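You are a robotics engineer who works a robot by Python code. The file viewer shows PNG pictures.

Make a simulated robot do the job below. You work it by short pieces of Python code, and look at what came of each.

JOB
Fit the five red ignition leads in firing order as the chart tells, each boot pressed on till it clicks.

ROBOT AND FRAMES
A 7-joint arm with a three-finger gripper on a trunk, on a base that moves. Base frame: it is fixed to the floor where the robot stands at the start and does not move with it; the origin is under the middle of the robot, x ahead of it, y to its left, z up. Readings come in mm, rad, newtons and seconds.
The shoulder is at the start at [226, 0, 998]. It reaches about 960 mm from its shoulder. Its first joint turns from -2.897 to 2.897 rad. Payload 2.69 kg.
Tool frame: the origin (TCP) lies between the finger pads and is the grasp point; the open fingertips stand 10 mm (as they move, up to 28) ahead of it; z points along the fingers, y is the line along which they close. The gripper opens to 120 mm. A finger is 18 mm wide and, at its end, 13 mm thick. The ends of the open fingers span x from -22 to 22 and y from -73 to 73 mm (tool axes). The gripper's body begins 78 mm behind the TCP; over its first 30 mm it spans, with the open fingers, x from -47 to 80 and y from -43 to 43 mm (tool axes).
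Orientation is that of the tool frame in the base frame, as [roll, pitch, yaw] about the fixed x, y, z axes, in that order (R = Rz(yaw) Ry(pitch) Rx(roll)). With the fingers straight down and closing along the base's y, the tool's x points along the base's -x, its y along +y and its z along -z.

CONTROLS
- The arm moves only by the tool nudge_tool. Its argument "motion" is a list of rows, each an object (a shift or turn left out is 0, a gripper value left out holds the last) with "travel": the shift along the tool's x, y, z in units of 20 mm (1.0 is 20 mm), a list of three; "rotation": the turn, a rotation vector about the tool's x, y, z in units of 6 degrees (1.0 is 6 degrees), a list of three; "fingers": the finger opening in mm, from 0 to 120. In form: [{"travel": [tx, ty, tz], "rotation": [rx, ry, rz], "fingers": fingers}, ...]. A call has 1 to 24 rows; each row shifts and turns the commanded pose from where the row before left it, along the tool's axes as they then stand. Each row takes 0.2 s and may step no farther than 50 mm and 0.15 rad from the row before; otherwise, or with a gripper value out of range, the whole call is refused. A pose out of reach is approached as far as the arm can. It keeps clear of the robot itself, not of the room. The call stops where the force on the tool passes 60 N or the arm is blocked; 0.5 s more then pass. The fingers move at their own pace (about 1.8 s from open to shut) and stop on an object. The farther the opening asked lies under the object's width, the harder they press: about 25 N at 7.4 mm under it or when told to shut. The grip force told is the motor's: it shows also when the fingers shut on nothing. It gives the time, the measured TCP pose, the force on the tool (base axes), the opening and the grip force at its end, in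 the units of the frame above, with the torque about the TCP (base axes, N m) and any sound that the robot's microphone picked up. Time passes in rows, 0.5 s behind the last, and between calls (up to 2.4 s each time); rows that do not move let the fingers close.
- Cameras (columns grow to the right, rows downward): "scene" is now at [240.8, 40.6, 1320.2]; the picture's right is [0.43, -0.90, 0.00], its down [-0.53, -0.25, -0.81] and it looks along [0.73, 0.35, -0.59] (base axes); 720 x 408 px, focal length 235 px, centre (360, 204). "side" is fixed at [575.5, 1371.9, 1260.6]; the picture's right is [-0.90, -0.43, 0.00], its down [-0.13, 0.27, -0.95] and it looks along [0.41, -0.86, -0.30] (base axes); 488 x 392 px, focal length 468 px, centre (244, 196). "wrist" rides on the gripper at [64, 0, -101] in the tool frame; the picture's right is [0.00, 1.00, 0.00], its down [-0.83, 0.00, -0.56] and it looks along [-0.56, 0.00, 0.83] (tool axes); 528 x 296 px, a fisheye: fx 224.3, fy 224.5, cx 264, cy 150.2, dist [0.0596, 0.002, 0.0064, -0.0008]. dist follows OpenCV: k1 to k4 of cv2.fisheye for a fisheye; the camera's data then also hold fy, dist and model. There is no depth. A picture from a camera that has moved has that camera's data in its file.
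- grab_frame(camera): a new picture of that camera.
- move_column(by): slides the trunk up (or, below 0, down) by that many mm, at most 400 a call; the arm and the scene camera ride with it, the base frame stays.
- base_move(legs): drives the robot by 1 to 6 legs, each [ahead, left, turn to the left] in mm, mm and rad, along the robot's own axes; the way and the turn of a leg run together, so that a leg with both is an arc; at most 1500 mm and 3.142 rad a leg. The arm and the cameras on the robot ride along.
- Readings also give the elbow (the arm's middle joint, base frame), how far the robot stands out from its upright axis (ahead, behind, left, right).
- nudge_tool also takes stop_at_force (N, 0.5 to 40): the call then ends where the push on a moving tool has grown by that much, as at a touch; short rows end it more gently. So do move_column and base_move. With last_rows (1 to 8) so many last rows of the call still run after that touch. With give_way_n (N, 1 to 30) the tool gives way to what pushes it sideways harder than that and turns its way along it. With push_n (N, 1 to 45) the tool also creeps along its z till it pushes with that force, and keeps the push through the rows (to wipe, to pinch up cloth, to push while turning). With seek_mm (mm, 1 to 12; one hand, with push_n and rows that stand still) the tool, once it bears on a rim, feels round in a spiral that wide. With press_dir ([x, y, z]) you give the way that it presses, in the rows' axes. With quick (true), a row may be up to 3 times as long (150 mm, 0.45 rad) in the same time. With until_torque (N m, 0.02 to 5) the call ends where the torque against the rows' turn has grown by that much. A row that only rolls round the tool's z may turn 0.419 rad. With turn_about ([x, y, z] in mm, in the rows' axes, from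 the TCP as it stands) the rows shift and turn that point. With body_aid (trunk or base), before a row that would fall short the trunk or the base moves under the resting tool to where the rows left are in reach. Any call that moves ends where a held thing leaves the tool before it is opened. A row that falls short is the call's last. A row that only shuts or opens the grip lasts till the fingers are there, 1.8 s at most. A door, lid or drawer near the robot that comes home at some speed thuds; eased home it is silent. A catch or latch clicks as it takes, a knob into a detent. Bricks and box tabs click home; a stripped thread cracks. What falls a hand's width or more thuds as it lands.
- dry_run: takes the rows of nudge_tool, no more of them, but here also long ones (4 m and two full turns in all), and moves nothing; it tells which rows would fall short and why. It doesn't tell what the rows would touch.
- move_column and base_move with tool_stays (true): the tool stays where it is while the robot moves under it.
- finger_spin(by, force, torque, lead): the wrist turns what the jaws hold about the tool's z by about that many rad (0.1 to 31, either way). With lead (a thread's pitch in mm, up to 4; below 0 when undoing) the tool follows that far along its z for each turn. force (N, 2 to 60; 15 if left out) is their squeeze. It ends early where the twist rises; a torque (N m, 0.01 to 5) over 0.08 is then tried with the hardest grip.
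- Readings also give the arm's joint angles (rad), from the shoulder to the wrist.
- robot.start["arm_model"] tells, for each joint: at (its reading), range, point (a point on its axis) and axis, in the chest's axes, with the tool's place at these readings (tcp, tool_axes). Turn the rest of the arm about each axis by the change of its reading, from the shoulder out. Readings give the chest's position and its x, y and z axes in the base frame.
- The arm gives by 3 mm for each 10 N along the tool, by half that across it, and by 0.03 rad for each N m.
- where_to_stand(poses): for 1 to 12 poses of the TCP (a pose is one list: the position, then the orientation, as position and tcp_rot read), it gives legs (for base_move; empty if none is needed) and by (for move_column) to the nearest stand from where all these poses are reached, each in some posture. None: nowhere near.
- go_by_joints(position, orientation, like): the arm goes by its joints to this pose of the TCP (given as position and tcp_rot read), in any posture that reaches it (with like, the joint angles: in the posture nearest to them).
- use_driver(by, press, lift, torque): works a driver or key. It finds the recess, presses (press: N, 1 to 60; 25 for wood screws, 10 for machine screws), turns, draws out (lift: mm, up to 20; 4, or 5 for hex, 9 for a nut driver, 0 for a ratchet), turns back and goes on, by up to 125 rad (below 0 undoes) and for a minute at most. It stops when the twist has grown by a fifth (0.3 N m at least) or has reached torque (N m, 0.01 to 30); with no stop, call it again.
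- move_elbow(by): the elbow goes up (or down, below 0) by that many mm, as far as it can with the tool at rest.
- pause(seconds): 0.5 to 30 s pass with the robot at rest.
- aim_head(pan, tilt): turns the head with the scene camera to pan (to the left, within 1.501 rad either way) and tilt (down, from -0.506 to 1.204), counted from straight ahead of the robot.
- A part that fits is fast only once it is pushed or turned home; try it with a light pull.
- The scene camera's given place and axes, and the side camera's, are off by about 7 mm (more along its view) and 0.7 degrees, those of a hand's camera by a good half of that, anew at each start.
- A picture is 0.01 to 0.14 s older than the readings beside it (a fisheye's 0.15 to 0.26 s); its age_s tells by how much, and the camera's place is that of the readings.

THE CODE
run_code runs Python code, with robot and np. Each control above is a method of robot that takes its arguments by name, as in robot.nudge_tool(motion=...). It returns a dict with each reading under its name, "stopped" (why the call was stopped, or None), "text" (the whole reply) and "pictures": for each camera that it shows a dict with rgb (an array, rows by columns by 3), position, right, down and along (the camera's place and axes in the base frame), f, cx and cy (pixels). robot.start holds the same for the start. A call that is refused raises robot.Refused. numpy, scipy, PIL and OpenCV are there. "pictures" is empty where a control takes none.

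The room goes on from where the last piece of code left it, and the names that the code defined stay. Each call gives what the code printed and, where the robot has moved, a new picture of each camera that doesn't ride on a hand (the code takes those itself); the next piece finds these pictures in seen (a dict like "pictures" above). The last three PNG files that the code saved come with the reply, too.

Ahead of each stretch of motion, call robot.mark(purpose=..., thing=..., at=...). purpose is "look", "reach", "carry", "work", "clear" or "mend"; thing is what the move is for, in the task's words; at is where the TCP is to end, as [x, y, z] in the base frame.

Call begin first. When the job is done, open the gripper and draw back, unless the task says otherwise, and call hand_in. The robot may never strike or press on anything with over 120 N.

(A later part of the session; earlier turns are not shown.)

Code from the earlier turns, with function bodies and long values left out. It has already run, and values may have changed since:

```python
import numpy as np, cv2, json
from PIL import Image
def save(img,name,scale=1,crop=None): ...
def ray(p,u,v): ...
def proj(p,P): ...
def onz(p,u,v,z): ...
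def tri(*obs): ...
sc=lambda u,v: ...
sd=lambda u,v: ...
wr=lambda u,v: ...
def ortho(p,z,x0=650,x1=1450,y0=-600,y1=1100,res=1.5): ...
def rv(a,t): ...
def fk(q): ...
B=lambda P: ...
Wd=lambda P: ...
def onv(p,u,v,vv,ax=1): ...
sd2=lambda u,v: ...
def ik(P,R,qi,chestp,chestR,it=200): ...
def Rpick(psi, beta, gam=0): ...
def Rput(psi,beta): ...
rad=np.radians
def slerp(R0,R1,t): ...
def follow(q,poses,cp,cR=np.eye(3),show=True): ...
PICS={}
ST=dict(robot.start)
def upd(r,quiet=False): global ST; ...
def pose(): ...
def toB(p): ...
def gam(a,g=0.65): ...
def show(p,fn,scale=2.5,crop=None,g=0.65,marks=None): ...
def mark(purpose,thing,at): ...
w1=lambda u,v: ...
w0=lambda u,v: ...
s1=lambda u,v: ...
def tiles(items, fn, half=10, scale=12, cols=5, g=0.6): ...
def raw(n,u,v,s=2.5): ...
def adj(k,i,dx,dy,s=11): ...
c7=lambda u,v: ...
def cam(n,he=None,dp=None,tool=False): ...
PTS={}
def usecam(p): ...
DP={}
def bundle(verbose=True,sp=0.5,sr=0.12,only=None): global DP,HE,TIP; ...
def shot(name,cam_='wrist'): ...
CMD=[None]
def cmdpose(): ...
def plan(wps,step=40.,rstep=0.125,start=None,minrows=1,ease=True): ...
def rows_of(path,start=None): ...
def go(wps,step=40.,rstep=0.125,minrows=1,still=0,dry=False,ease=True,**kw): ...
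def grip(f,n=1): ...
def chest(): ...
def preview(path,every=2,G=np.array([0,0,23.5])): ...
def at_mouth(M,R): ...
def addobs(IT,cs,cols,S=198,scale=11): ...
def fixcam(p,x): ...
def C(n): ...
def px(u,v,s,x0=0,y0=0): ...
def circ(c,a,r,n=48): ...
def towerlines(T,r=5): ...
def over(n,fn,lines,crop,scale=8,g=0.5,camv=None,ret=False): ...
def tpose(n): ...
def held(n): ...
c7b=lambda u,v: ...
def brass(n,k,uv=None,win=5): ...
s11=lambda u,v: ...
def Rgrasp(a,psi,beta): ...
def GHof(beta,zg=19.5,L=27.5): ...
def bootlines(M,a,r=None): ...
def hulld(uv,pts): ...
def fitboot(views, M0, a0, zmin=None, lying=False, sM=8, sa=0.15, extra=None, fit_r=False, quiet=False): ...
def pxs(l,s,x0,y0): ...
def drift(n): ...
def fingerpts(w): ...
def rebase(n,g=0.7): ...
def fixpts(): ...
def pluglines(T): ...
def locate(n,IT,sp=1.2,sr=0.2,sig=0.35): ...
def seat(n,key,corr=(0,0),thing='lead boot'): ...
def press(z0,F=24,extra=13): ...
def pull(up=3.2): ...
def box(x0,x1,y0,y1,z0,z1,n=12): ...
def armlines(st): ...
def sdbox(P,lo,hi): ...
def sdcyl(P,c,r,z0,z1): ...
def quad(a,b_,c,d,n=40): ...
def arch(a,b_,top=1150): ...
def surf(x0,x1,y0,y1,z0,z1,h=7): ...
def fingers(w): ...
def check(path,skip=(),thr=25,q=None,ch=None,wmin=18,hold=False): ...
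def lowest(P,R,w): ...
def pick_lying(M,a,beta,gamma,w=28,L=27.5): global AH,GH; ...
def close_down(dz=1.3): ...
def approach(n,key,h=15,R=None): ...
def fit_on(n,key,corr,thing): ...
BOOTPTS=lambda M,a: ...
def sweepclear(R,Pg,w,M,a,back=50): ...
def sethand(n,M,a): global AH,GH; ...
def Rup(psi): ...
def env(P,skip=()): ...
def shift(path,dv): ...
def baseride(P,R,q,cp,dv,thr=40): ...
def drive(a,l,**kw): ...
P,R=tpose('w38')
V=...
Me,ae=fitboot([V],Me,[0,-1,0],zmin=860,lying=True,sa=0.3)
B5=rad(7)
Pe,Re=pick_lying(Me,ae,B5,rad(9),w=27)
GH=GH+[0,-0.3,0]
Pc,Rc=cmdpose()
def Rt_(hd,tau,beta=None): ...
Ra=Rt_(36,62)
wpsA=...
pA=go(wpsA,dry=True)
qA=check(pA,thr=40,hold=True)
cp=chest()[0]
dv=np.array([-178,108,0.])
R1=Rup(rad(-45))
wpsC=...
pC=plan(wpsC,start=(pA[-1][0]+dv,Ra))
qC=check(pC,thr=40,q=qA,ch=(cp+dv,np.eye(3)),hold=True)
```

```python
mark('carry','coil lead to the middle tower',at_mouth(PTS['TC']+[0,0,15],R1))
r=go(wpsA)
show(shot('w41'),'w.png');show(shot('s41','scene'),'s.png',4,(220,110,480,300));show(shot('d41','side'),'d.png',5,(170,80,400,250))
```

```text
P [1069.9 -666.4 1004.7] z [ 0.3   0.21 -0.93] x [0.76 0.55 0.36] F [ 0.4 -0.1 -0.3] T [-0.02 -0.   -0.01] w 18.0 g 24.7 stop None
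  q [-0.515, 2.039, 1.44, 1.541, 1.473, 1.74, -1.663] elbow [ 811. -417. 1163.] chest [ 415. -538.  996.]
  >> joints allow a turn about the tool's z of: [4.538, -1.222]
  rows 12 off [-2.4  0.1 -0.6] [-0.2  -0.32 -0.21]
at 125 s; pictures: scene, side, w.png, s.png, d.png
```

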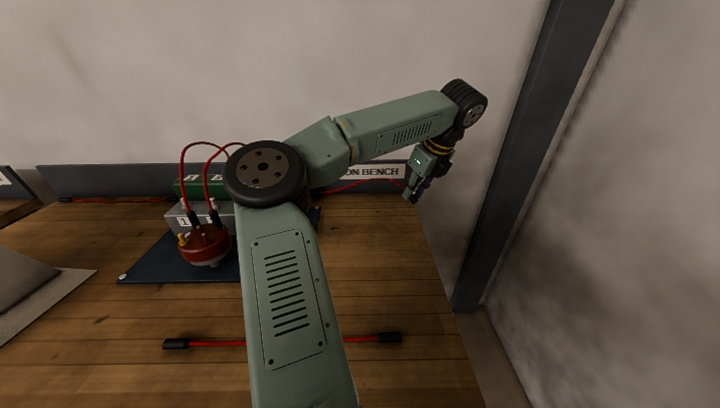

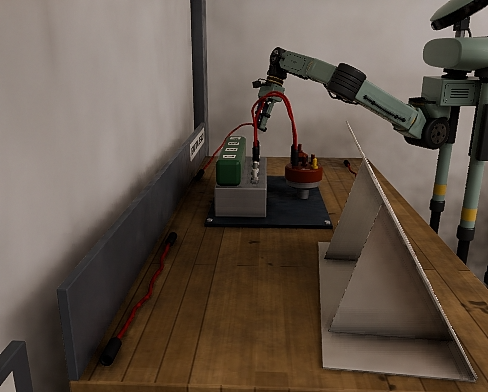

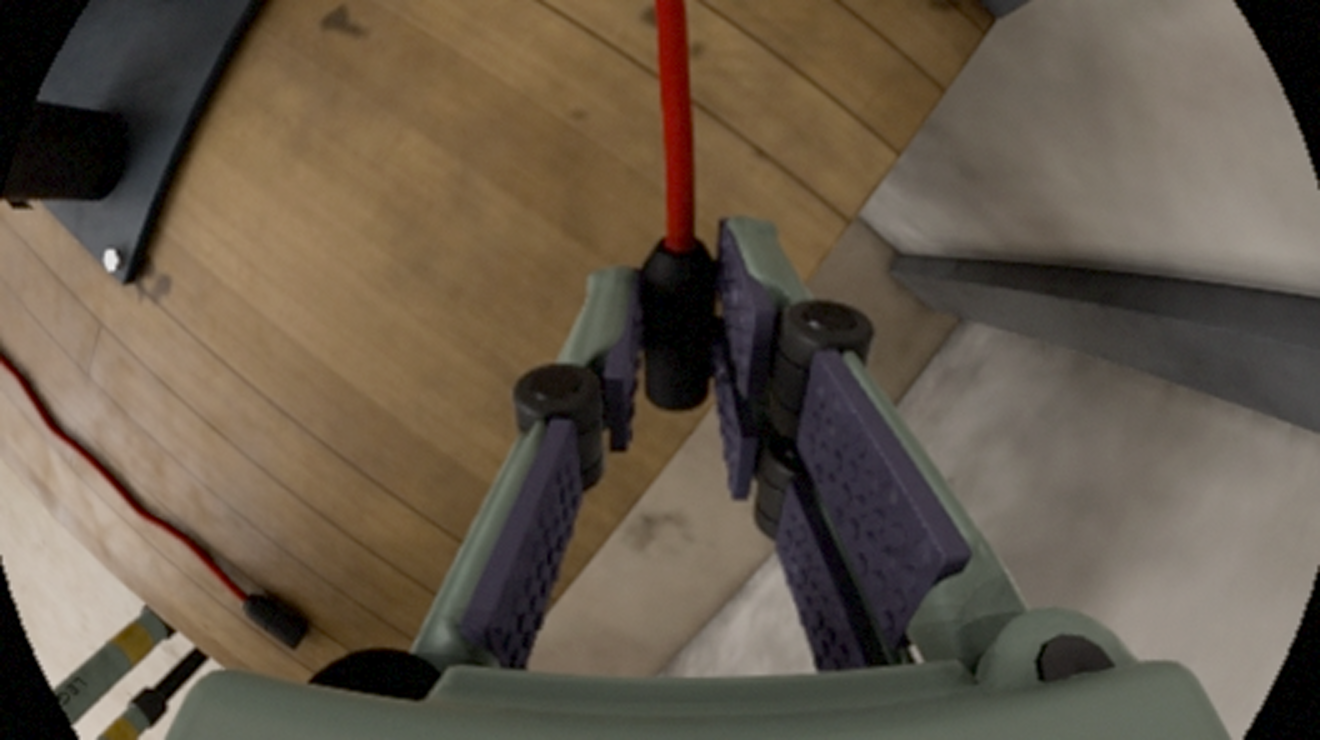

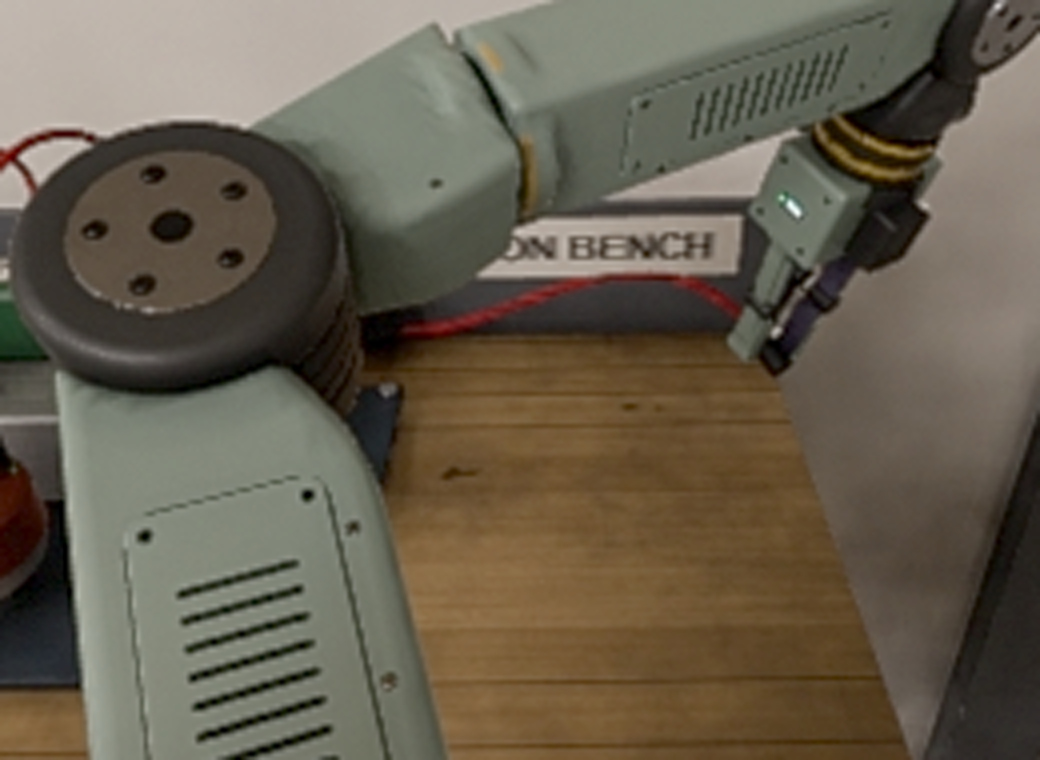

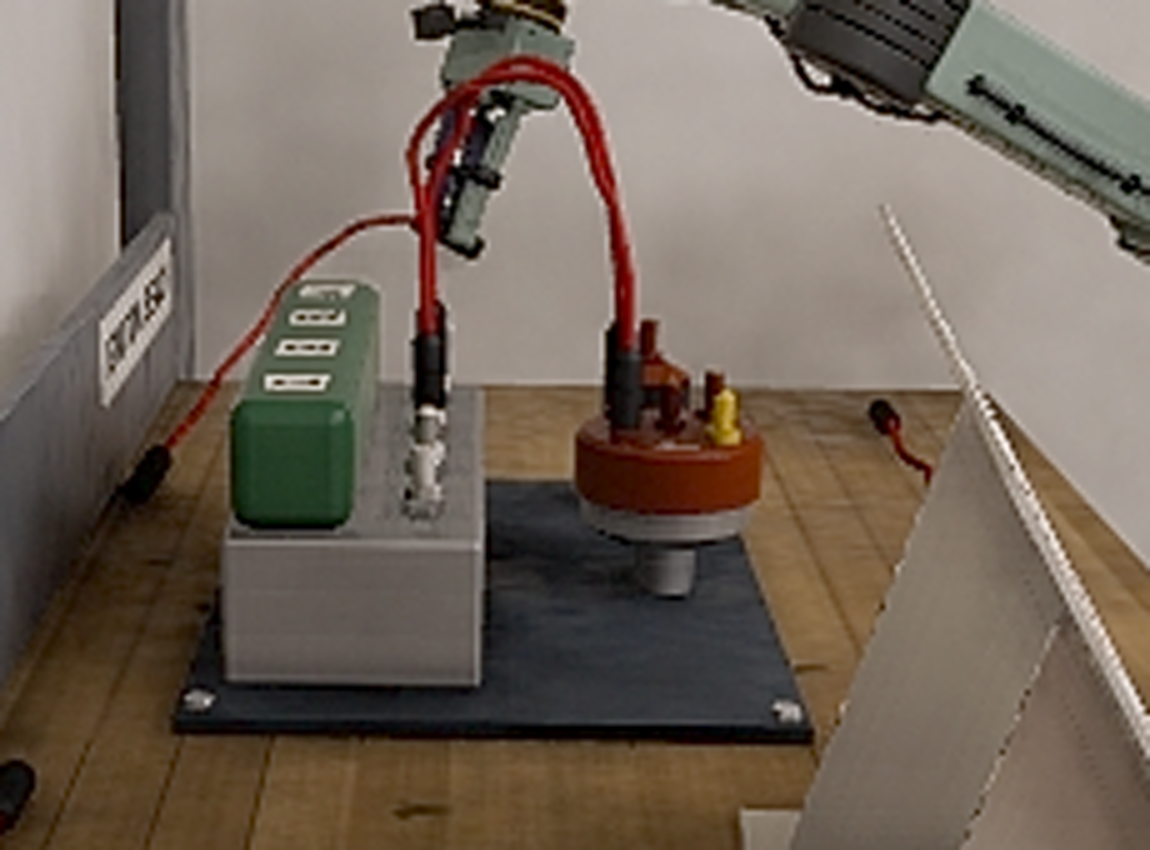

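```python
r=drive(-178,80)
shot('w42');rebase('w42',1.0)
wpsC=[(at_mouth((790,-535,1000),Rt_(-6,40)),Rt_(-6,40)),(at_mouth((770,-380,1020),Rt_(-38,22)),Rt_(-38,22))]
path=go(wpsC,dry=True);check(path,thr=40,hold=True)
show(shot('s42','scene'),'s.png',4,(220,110,520,320));show(shot('d42','side'),'d.png',5,(170,80,400,250))
```

```text
P [ 893.  -584.8 1003.9] z [ 0.29  0.21 -0.93] x [0.76 0.55 0.36] F [-0.2  0.2  0. ] T [-0.02  0.02  0.01] w 18.0 g 24.7 stop None
  q [-0.515, 2.039, 1.442, 1.539, 1.475, 1.742, -1.662] elbow [ 632. -336. 1161.] chest [ 236. -458.  996.]
15 every row is in reach
rows 15 ik err 0.000 qmin [-1.53  1.29  0.83  1.58  1.36  1.24 -1.66] qmax [-0.53  2.07  1.43  2.37  1.67  1.73 -0.03] end elbow [ 380. -108.  919.] wrist [ 599. -247. 1171.]
at 127 s; pictures: scene, side, s.png, d.png
```

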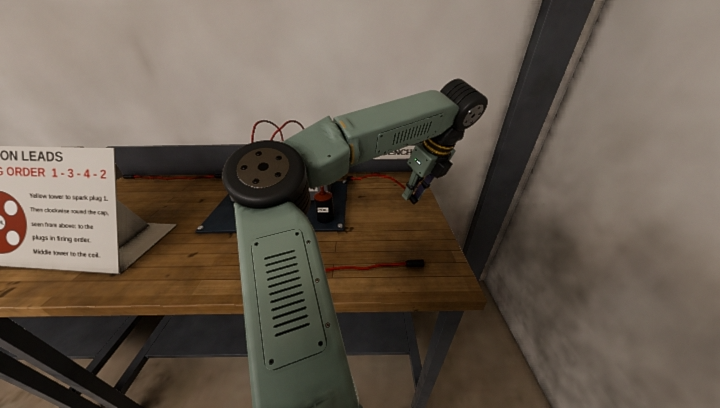

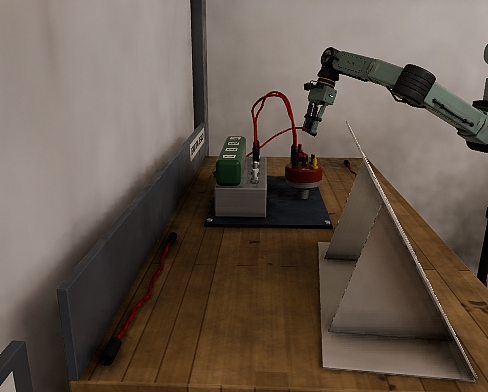

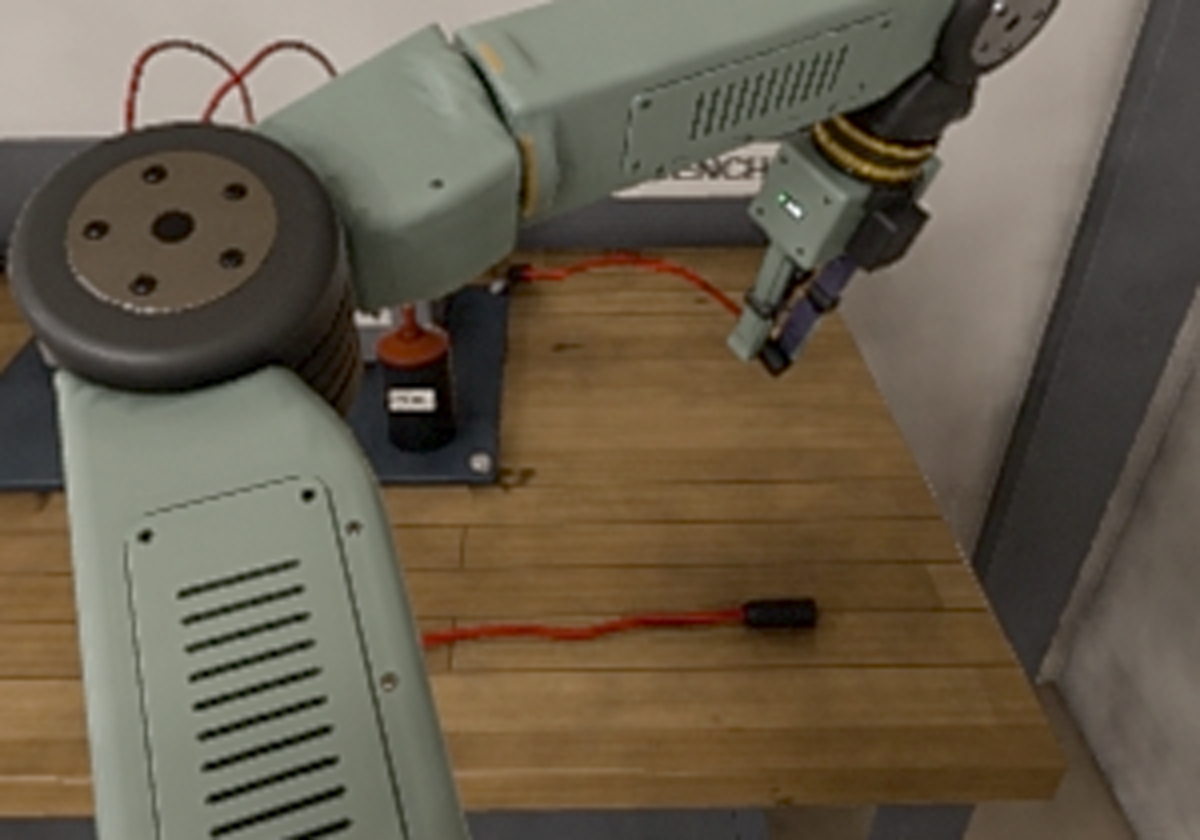

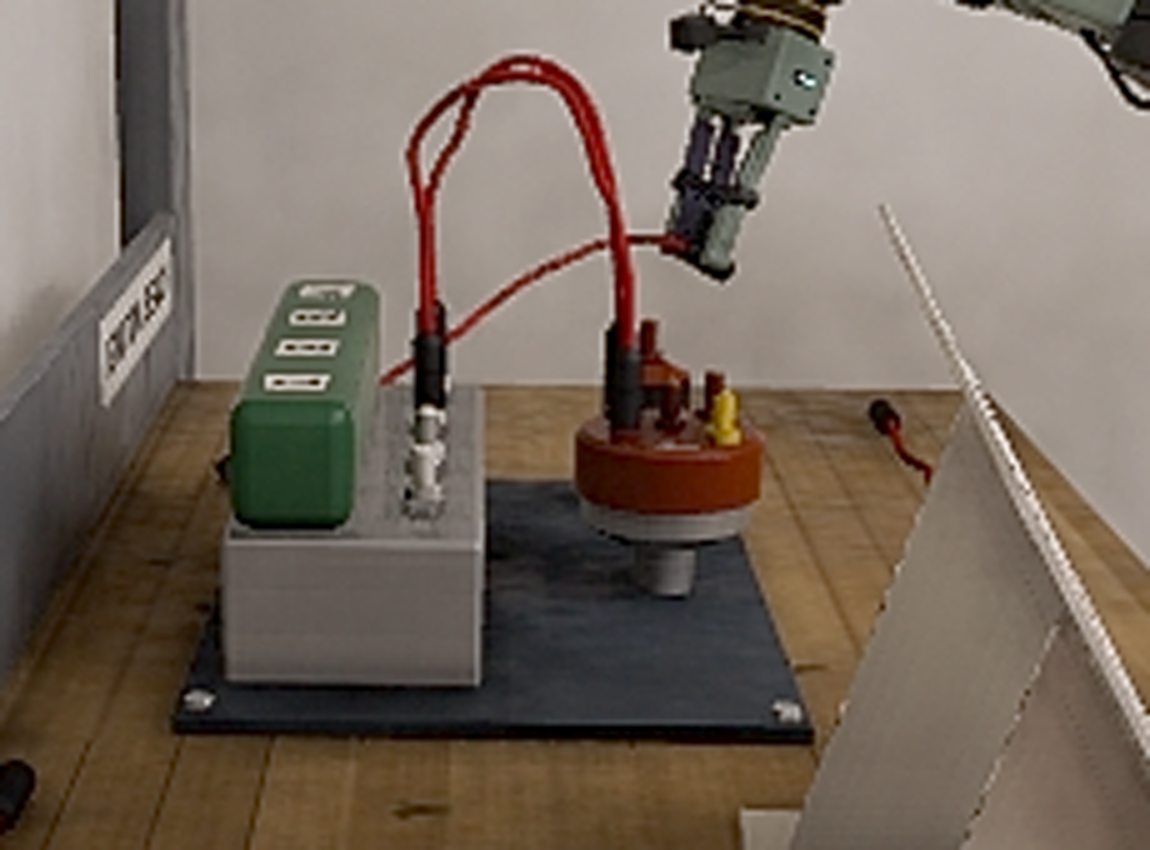

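```python
r=go(wpsC)
show(shot('w43'),'w.png');show(shot('s43','scene'),'s.png',4,(220,110,520,320));show(shot('d43','side'),'d.png',5,(190,60,440,250))
```

```text
P [ 761.9 -373.5 1057.6] z [ 0.69 -0.54 -0.49] x [ 0.39 -0.3   0.87] F [ 1.3 -0.5  0. ] T [-0.    0.02 -0.03] w 18.0 g 24.3 stop None
  q [-1.494, 1.269, 0.803, 2.229, 1.381, 1.299, -0.038] elbow [ 389. -111.  912.] chest [ 236. -457.  997.]
  >> joints allow a turn about the tool's z of: [2.967, -3.316]
  rows 15 off [ 1.  -0.2  1. ] [ 0.4   0.17 -0.01]
at 131 s; pictures: scene, side, w.png, s.png, d.png
```

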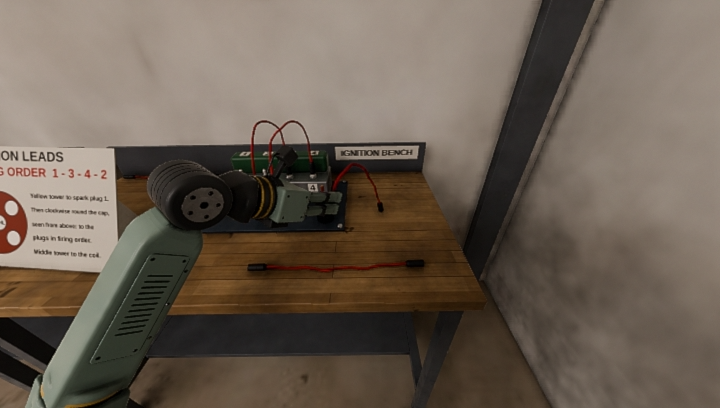

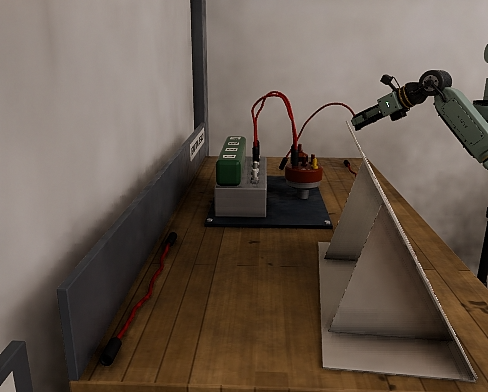

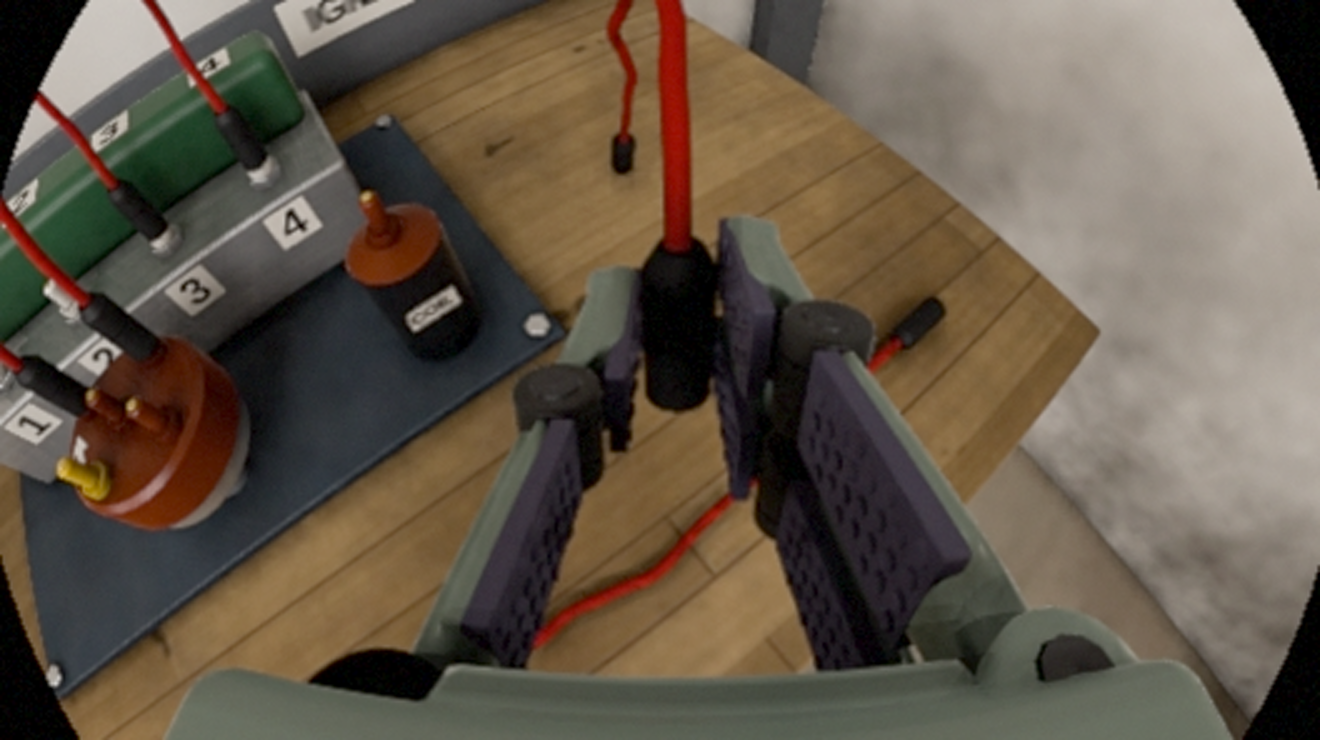

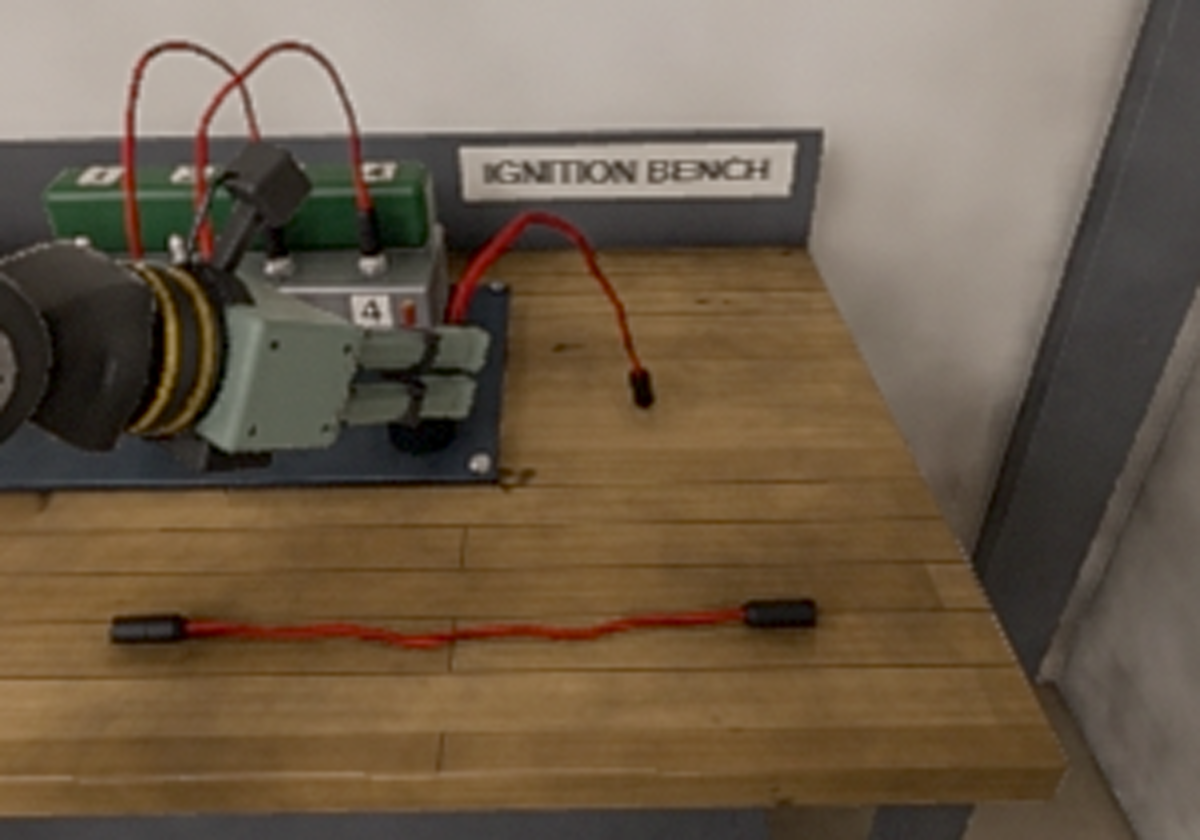

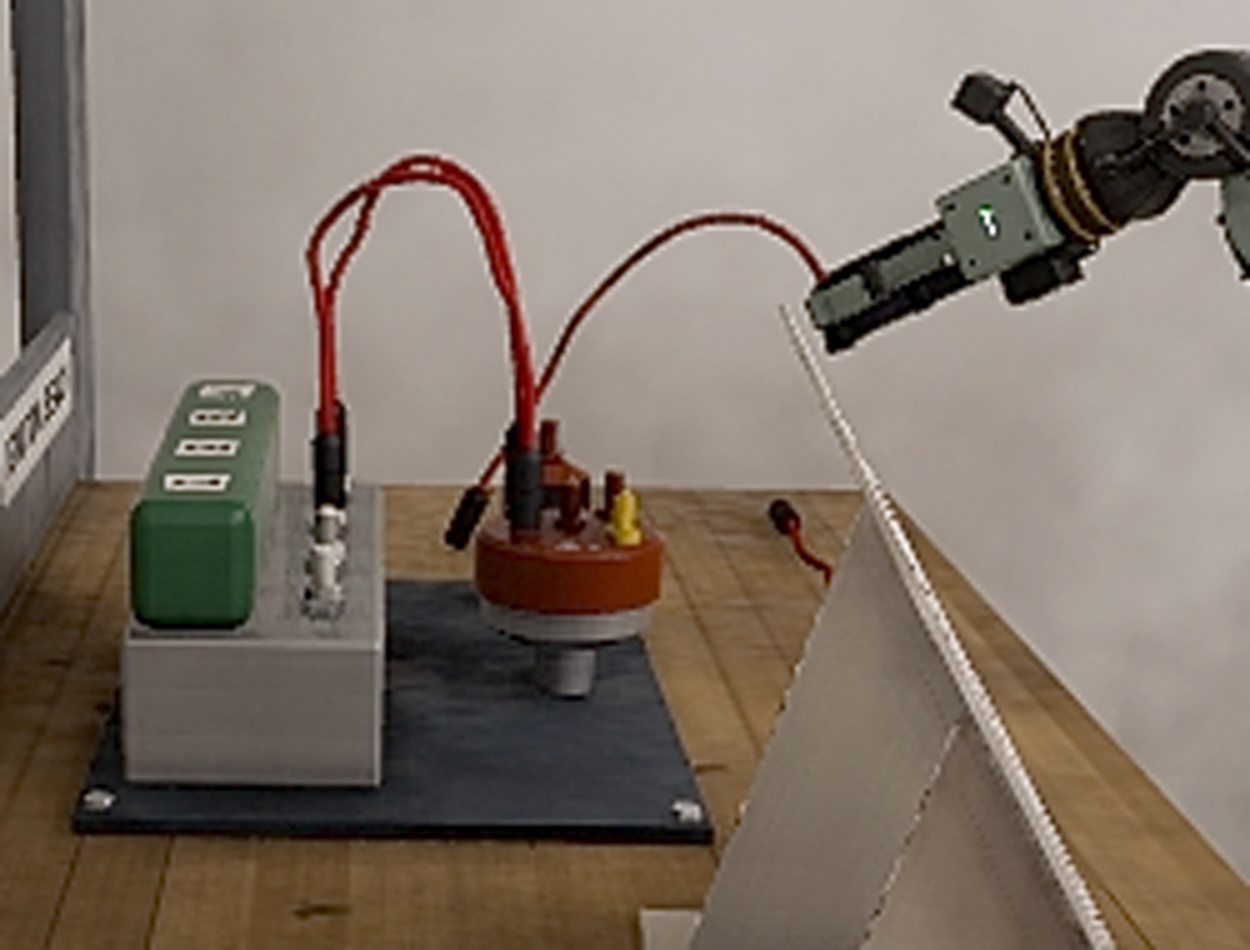

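```python
def Rlean(hd,tau,dirn):
    d=np.array([np.cos(rad(dirn)),np.sin(rad(dirn)),0]);return rv(np.cross([0,0,1.],d),rad(tau))@Rup(rad(hd))
rebase('w43')
R1=Rup(rad(-45));Ra=Rlean(-50,22,-88);Rb=Rlean(-50,20,-118);Rd=Rlean(-46,7,-125)
wps=[(at_mouth((778,-300,1035),Ra),Ra),(at_mouth((825,-185,1040),Rb),Rb),(at_mouth(PTS['TC']+[-40,40,36],Rd),Rd)]
path=go(wps,dry=True);q_=check(path,thr=45,hold=True);print(q_)
check(plan([(at_mouth(PTS['TC']+[-8,8,24],R1),R1),(at_mouth(PTS['TC']+[0,0,16],R1),R1),(at_mouth(PTS['TC']-[0,0,21],R1),R1,23)],start=path[-1][:2],step=15),thr=45,q=q_)
```

```text
12 every row is in reach
rows 12 ik err 0.000 qmin [-1.49  1.13  0.62  1.12  1.09  1.31  0.02] qmax [-1.24  1.26  0.8   2.21  1.36  1.49  1.08] end elbow [ 470. -133.  910.] wrist [ 725.   53. 1087.]
boot-T1 37@11; fing-T1 43@11
[-1.24  1.25  0.62  1.12  1.09  1.46  1.08]
rows 10 ik err 0.000 qmin [-1.24  1.14  0.63  1.12  1.09  1.36  0.96] qmax [-1.18  1.25  0.68  1.16  1.13  1.46  1.06] end elbow [ 484. -152.  873.] wrist [ 766.   16. 1025.]
fing-T3 3@9; fing-TC 4@6; fing-T1 4@7; fing-T2 5@9; fing-cap 10@9; fing-arch3 11@7; fing-T4 24@9; fing-arch4 29@7
at 131 s; pictures: scene, side
```

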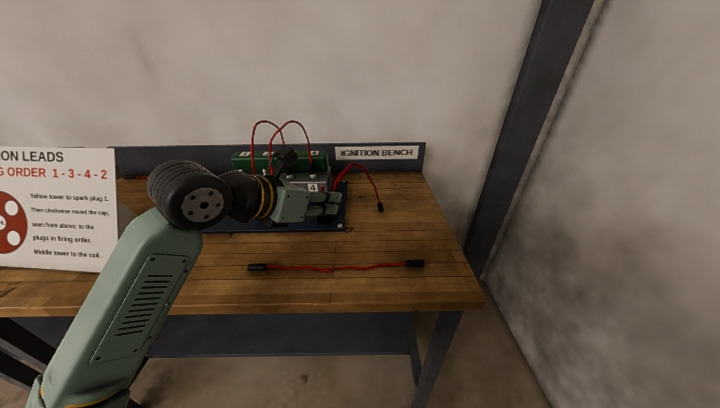

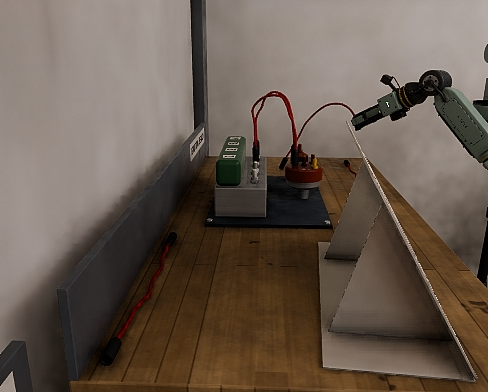

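```python
r=go(wps,step=34)
show(shot('w44'),'w.png');show(shot('s44','scene'),'s.png',4,(170,100,470,310));show(shot('d44','side'),'d.png',5,(190,60,440,250))
```

```text
P [ 889.5 -111.7 1052.8] z [ 0.7  -0.7  -0.14] x [ 0.01 -0.19  0.98] F [ 0.2 -0.7 -0.4] T [ 0.03 -0.01 -0.01] w 17.3 g 24.7 stop None
  q [-1.237, 1.25, 0.616, 1.107, 1.089, 1.471, 1.087] elbow [ 473. -135.  911.] chest [ 236. -457.  997.]
  >> joints allow a turn about the tool's z of: [1.92, -4.712]
  rows 13 off [ 0.3  0.4 -0.6] [ 0.05 -0.39 -0.2 ]
at 135 s; pictures: scene, side, w.png, s.png, d.png
```

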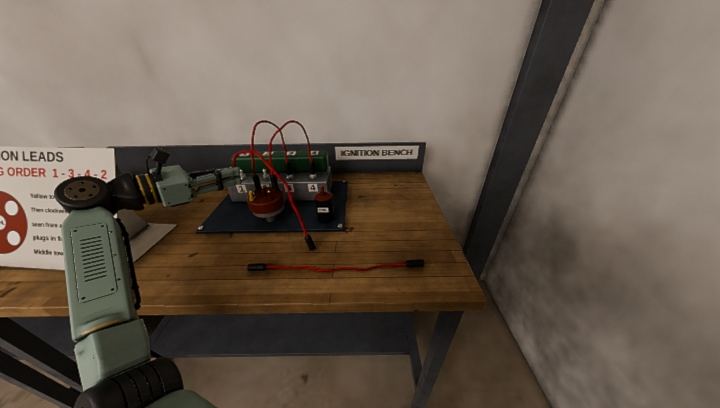

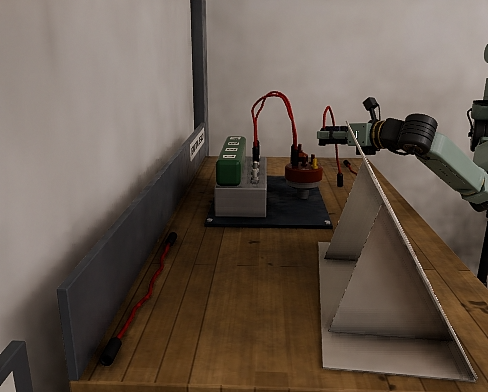

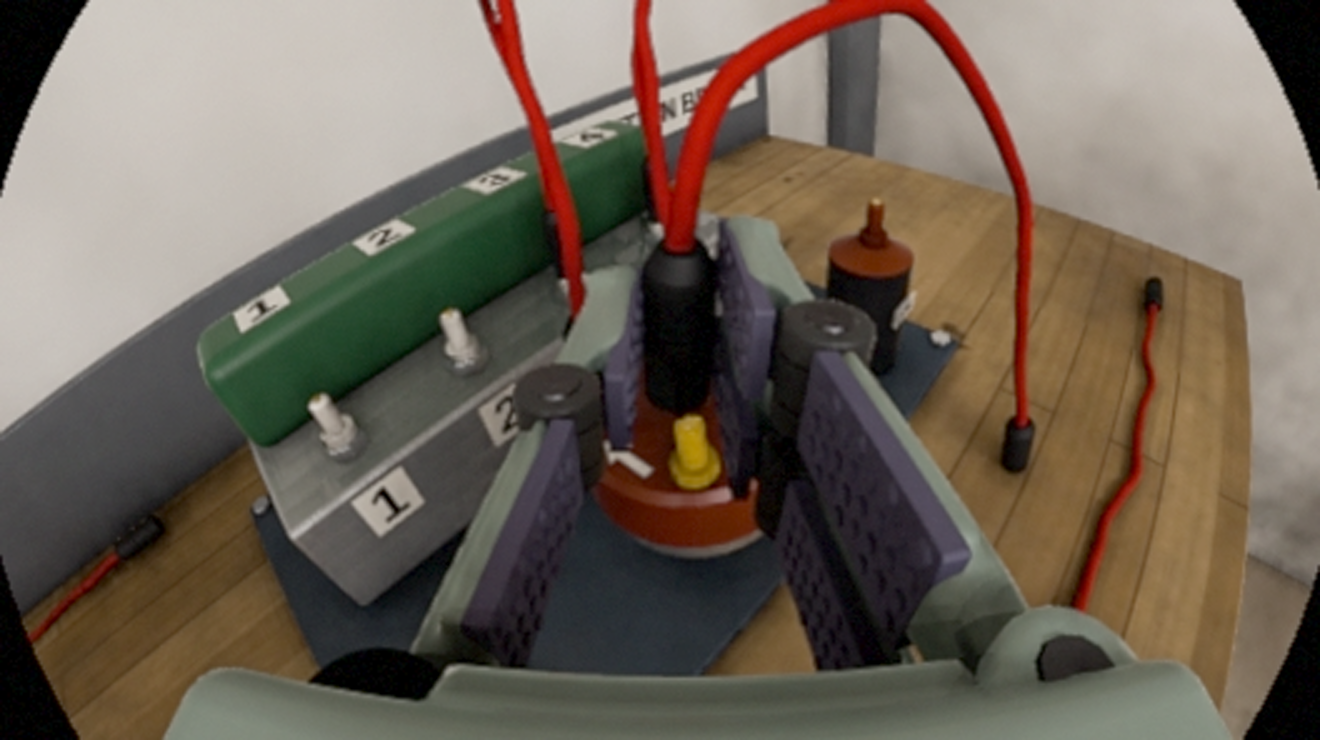

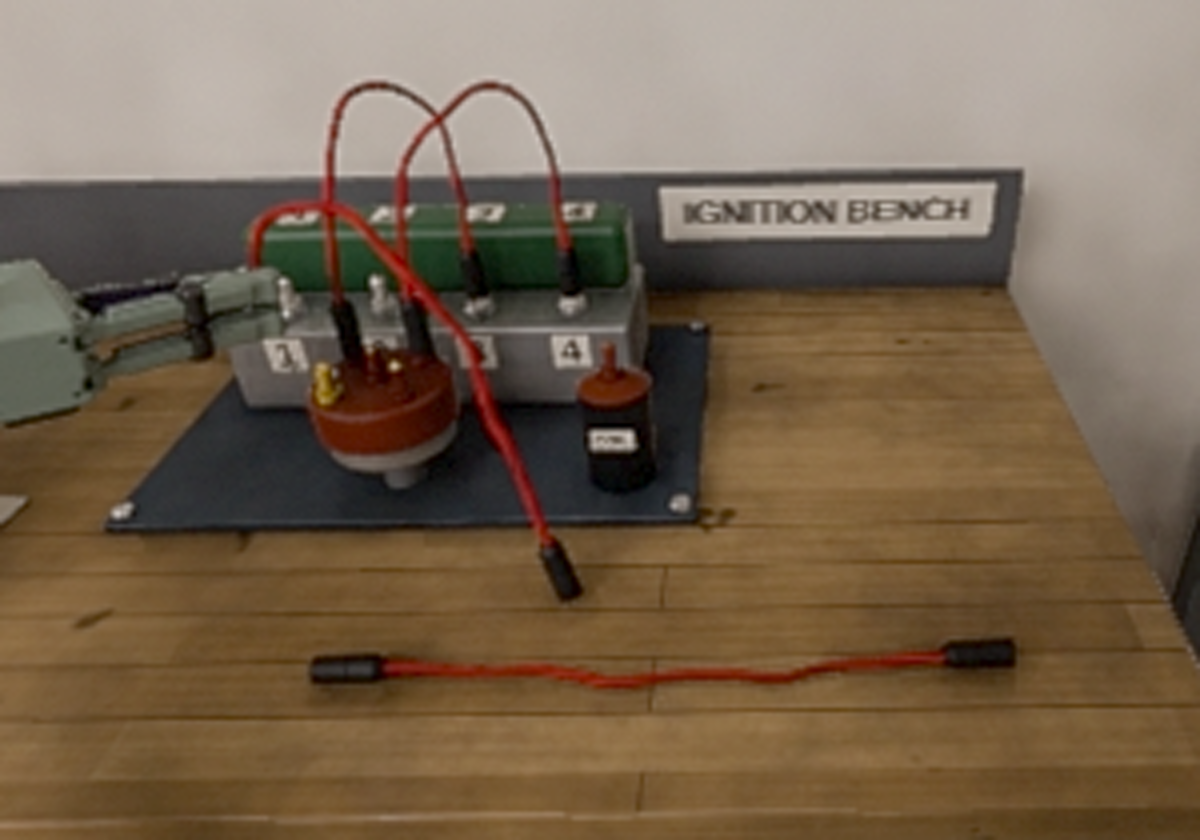

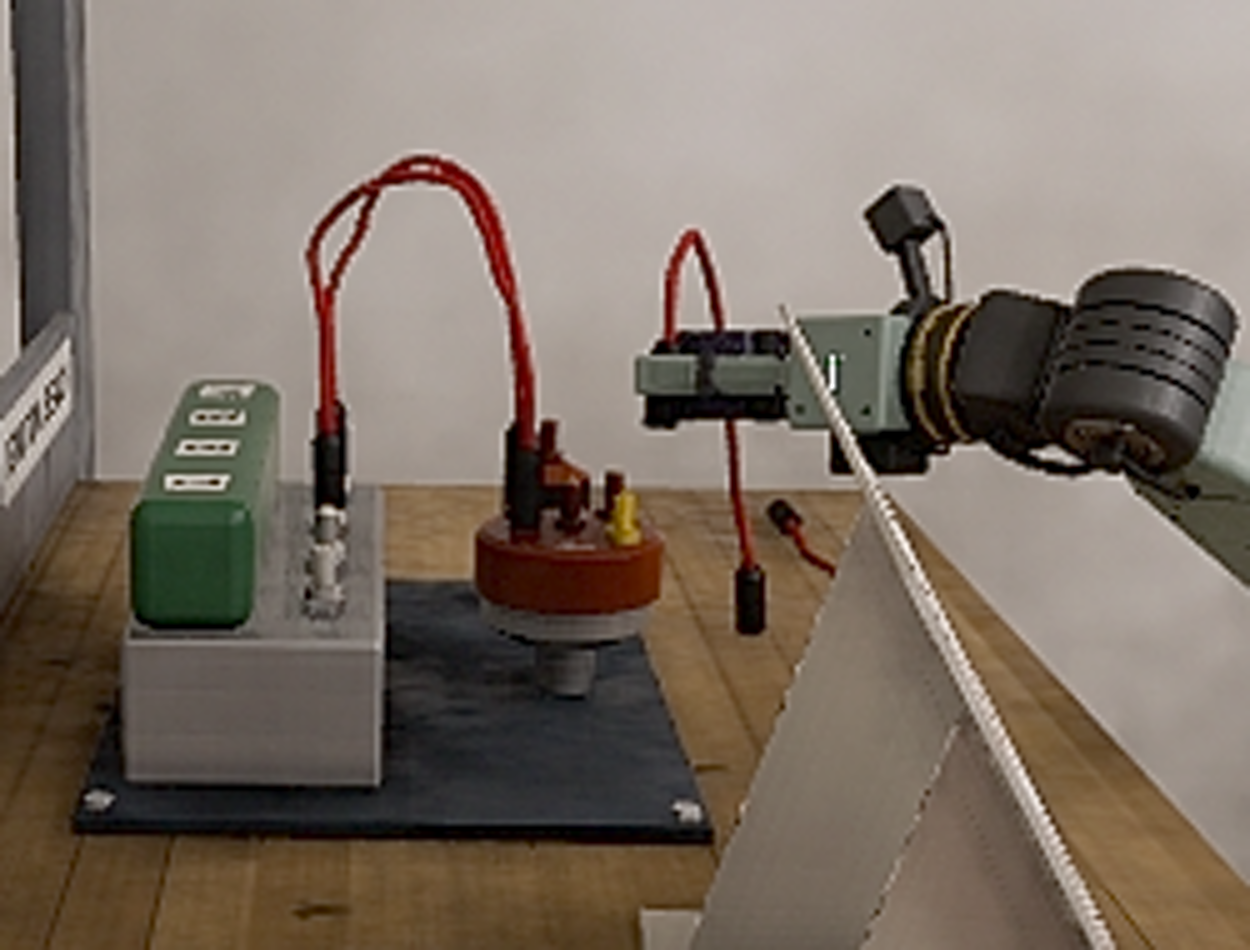

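```python
IT=[brass('w44',k,win=4) for k in('P1','P2','T1','CO','sFR')];locate('w44',IT,sp=2,sr=0.3);print(held('w44'))
a0_=over('w44',None,bootlines(*held('w44'))+towerlines(PTS['T1']),(230,85,310,195),scale=7,g=0.55,ret=True)
approach('w44','TC',17,R1)
shot('w45');IT=[brass('w45',k,win=4) for k in('TC','T1','P1','P2','CO','sFR')];tiles(IT,'t.png',half=9,scale=11,cols=6)
locate('w45',IT,sp=2,sr=0.3);M,a=held('w45');print(M-PTS['TC'],a)
a1=over('w45',None,bootlines(M,a)+towerlines(PTS['TC'])+towerlines(PTS['T1']),(230,110,310,220),scale=7,g=0.55,ret=True)
Image.fromarray(np.hstack([a0_,a1])).save('w2.png');show(PICS['w45'],'w.png')
```

```text
dp [ 1.21 -1.05  2.22  0.21  0.21 -0.01] res [-0.2  0.6  0.1 -0.2 -0.1 -0.8  0.1  0.4  0.  -0. ]
(array([ 908.98, -125.63, 1025.5 ]), array([ 0.07,  0.1 , -0.99]))
P [ 931.1 -151.2 1031.1] z [ 0.7  -0.7  -0.12] x [ 0.08 -0.09  0.99] F [ 0.5 -0.4  0.1] T [ 0.03 -0.02 -0.02] w 17.3 g 25.1 stop None
  q [-1.18, 1.199, 0.658, 1.152, 1.115, 1.36, 0.974] elbow [ 491. -149.  890.] chest [ 236. -457.  997.]
  >> joints allow a turn about the tool's z of: [2.094, -4.887]
  rows 6 off [ 0.9 -1.3 -0.7] [ 0.12 -0.32 -0.13]
dp [-0.13 -0.83 -0.2   0.35  0.34  0.21] res [-0.1  0.3  0.1 -7.2 -0.   0.3 -0.1 -0.2 -0.   0.1  0.1  0.1]
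[ 0.73 -0.56 15.57] [-0.    0.01 -1.  ]
at 137 s; pictures: scene, side, t.png, w2.png, w.png
```

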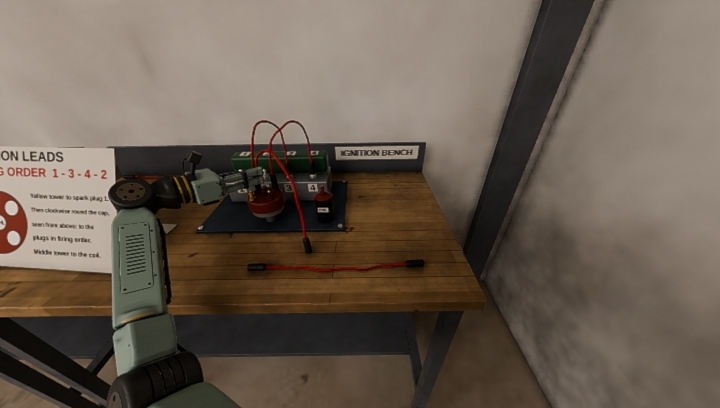

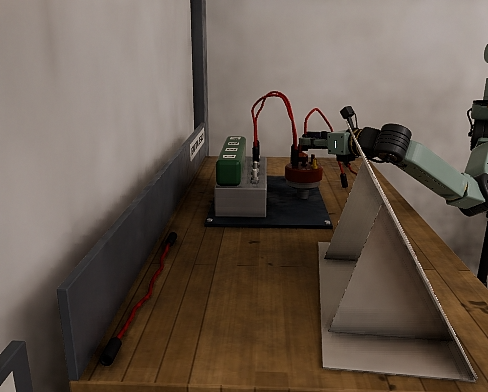

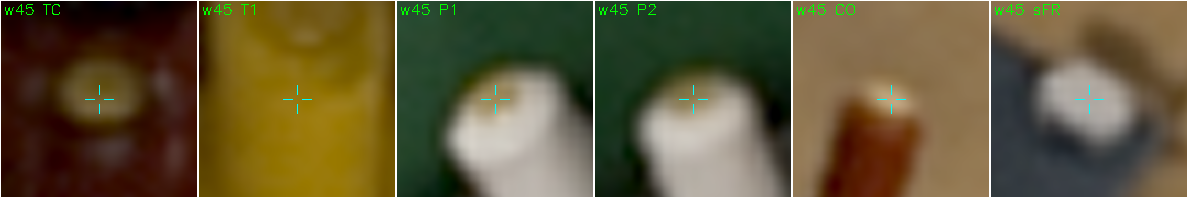

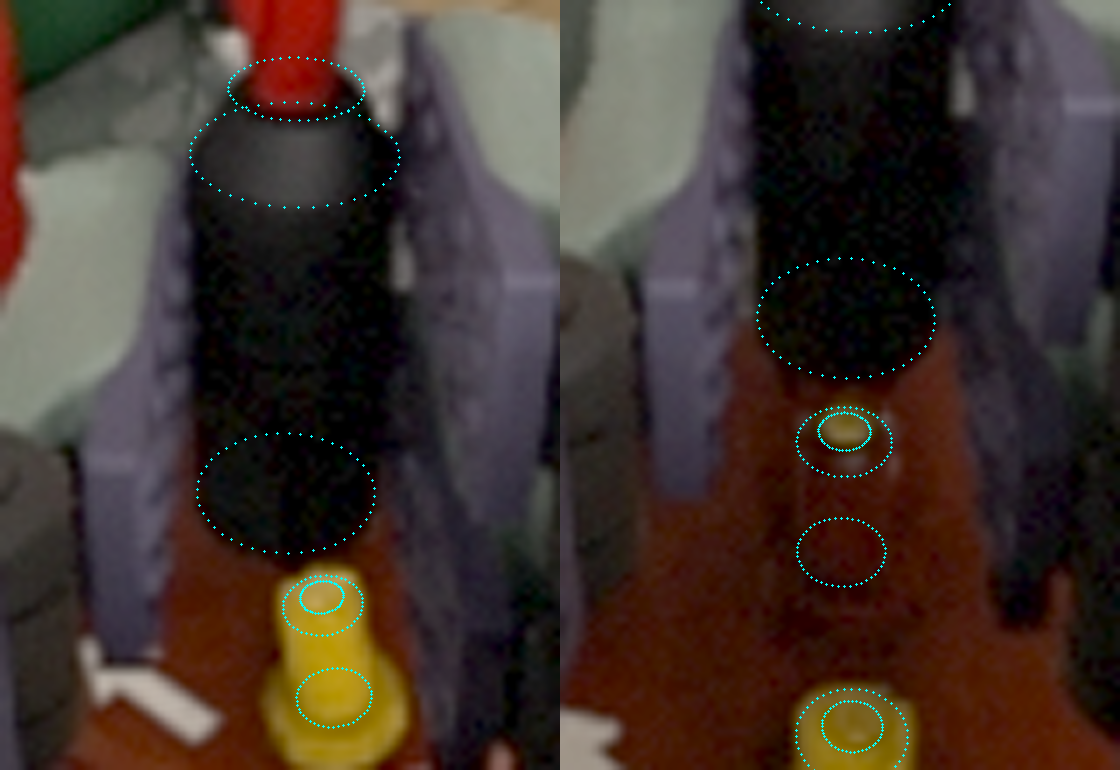

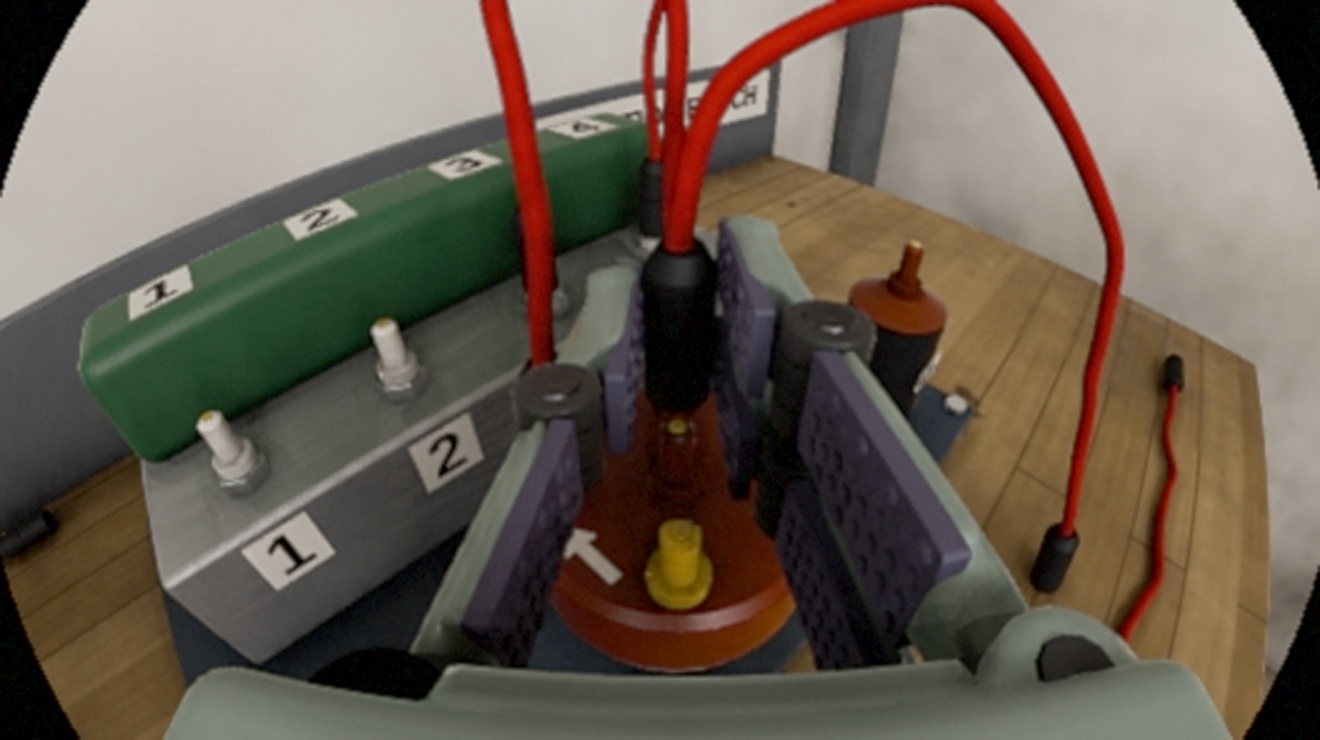

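```python
IT[0][2]-=6/11;IT[1][1]+=8/11;IT[1][2]-=80/11
locate('w45',IT,sp=2,sr=0.3);print(held('w45')[0]-PTS['TC'])
def press(z0,F=24,extra=15):
    Pc,Rc=cmdpose();f0=max(ST['contact_force'][2],0)
    r=go([((Pc[0],Pc[1],z0-20-extra),Rc)],step=1.5,stop_at_force=max(F-f0,5))
    print('depth',round(z0-pose()[0][2],1),'heard',r.get('heard'));return r
def pull(up=3.2):
    Pc,Rc=cmdpose();Ps=pose()[0]
    if CMD[0] is None:up+=1.5
    r=go([((Pc[0],Pc[1],Ps[2]+up),Rc)],step=3.5,still=2);print('rose',round(pose()[0][2]-Ps[2],1));return r
ok,z0=fit_on('w45','TC',(0,0),'coil lead boot onto the middle tower')
shot('w46');over('w46','w2.png',bootlines(*held('w46')),(220,80,320,210));show(shot('s46','scene'),'s.png',4,(170,100,470,310))
```

```text
dp [-0.18 -0.41 -0.59  0.22  0.18  0.11] res [ 0.2  0.4 -0.1 -0.5 -0.1  0.2 -0.  -0.2 -0.1 -0.   0.1  0.1]
[ 0.73 -0.23 15.26]
P [ 931.2 -150.2 1013.2] z [ 0.7  -0.7  -0.12] x [ 0.08 -0.09  0.99] F [ 1.1 -0.7  0. ] T [-0.03 -0.05  0.01] w 17.3 g 24.8 stop stopped in row 10: the force on the tool changed by as much as was asked; the commanded pose now lies on the row's line, as far along as the tool got
  q [-1.185, 1.166, 0.667, 1.162, 1.122, 1.356, 0.995] elbow [ 486. -153.  880.] chest [ 236. -457.  997.]
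  >> joints allow a turn about the tool's z of: [1.92, -4.887]
  >> stopped in row 10: the force on the tool changed by as much as was asked; the commanded pose now lies on the row's line, as far along as the tool got
  rows 14 off [ 1.7 -0.6 15.6] [-0.04 -0.49  0.04]
depth 3.4
NOT IN
at 140 s; pictures: scene, side, w2.png, s.png
```

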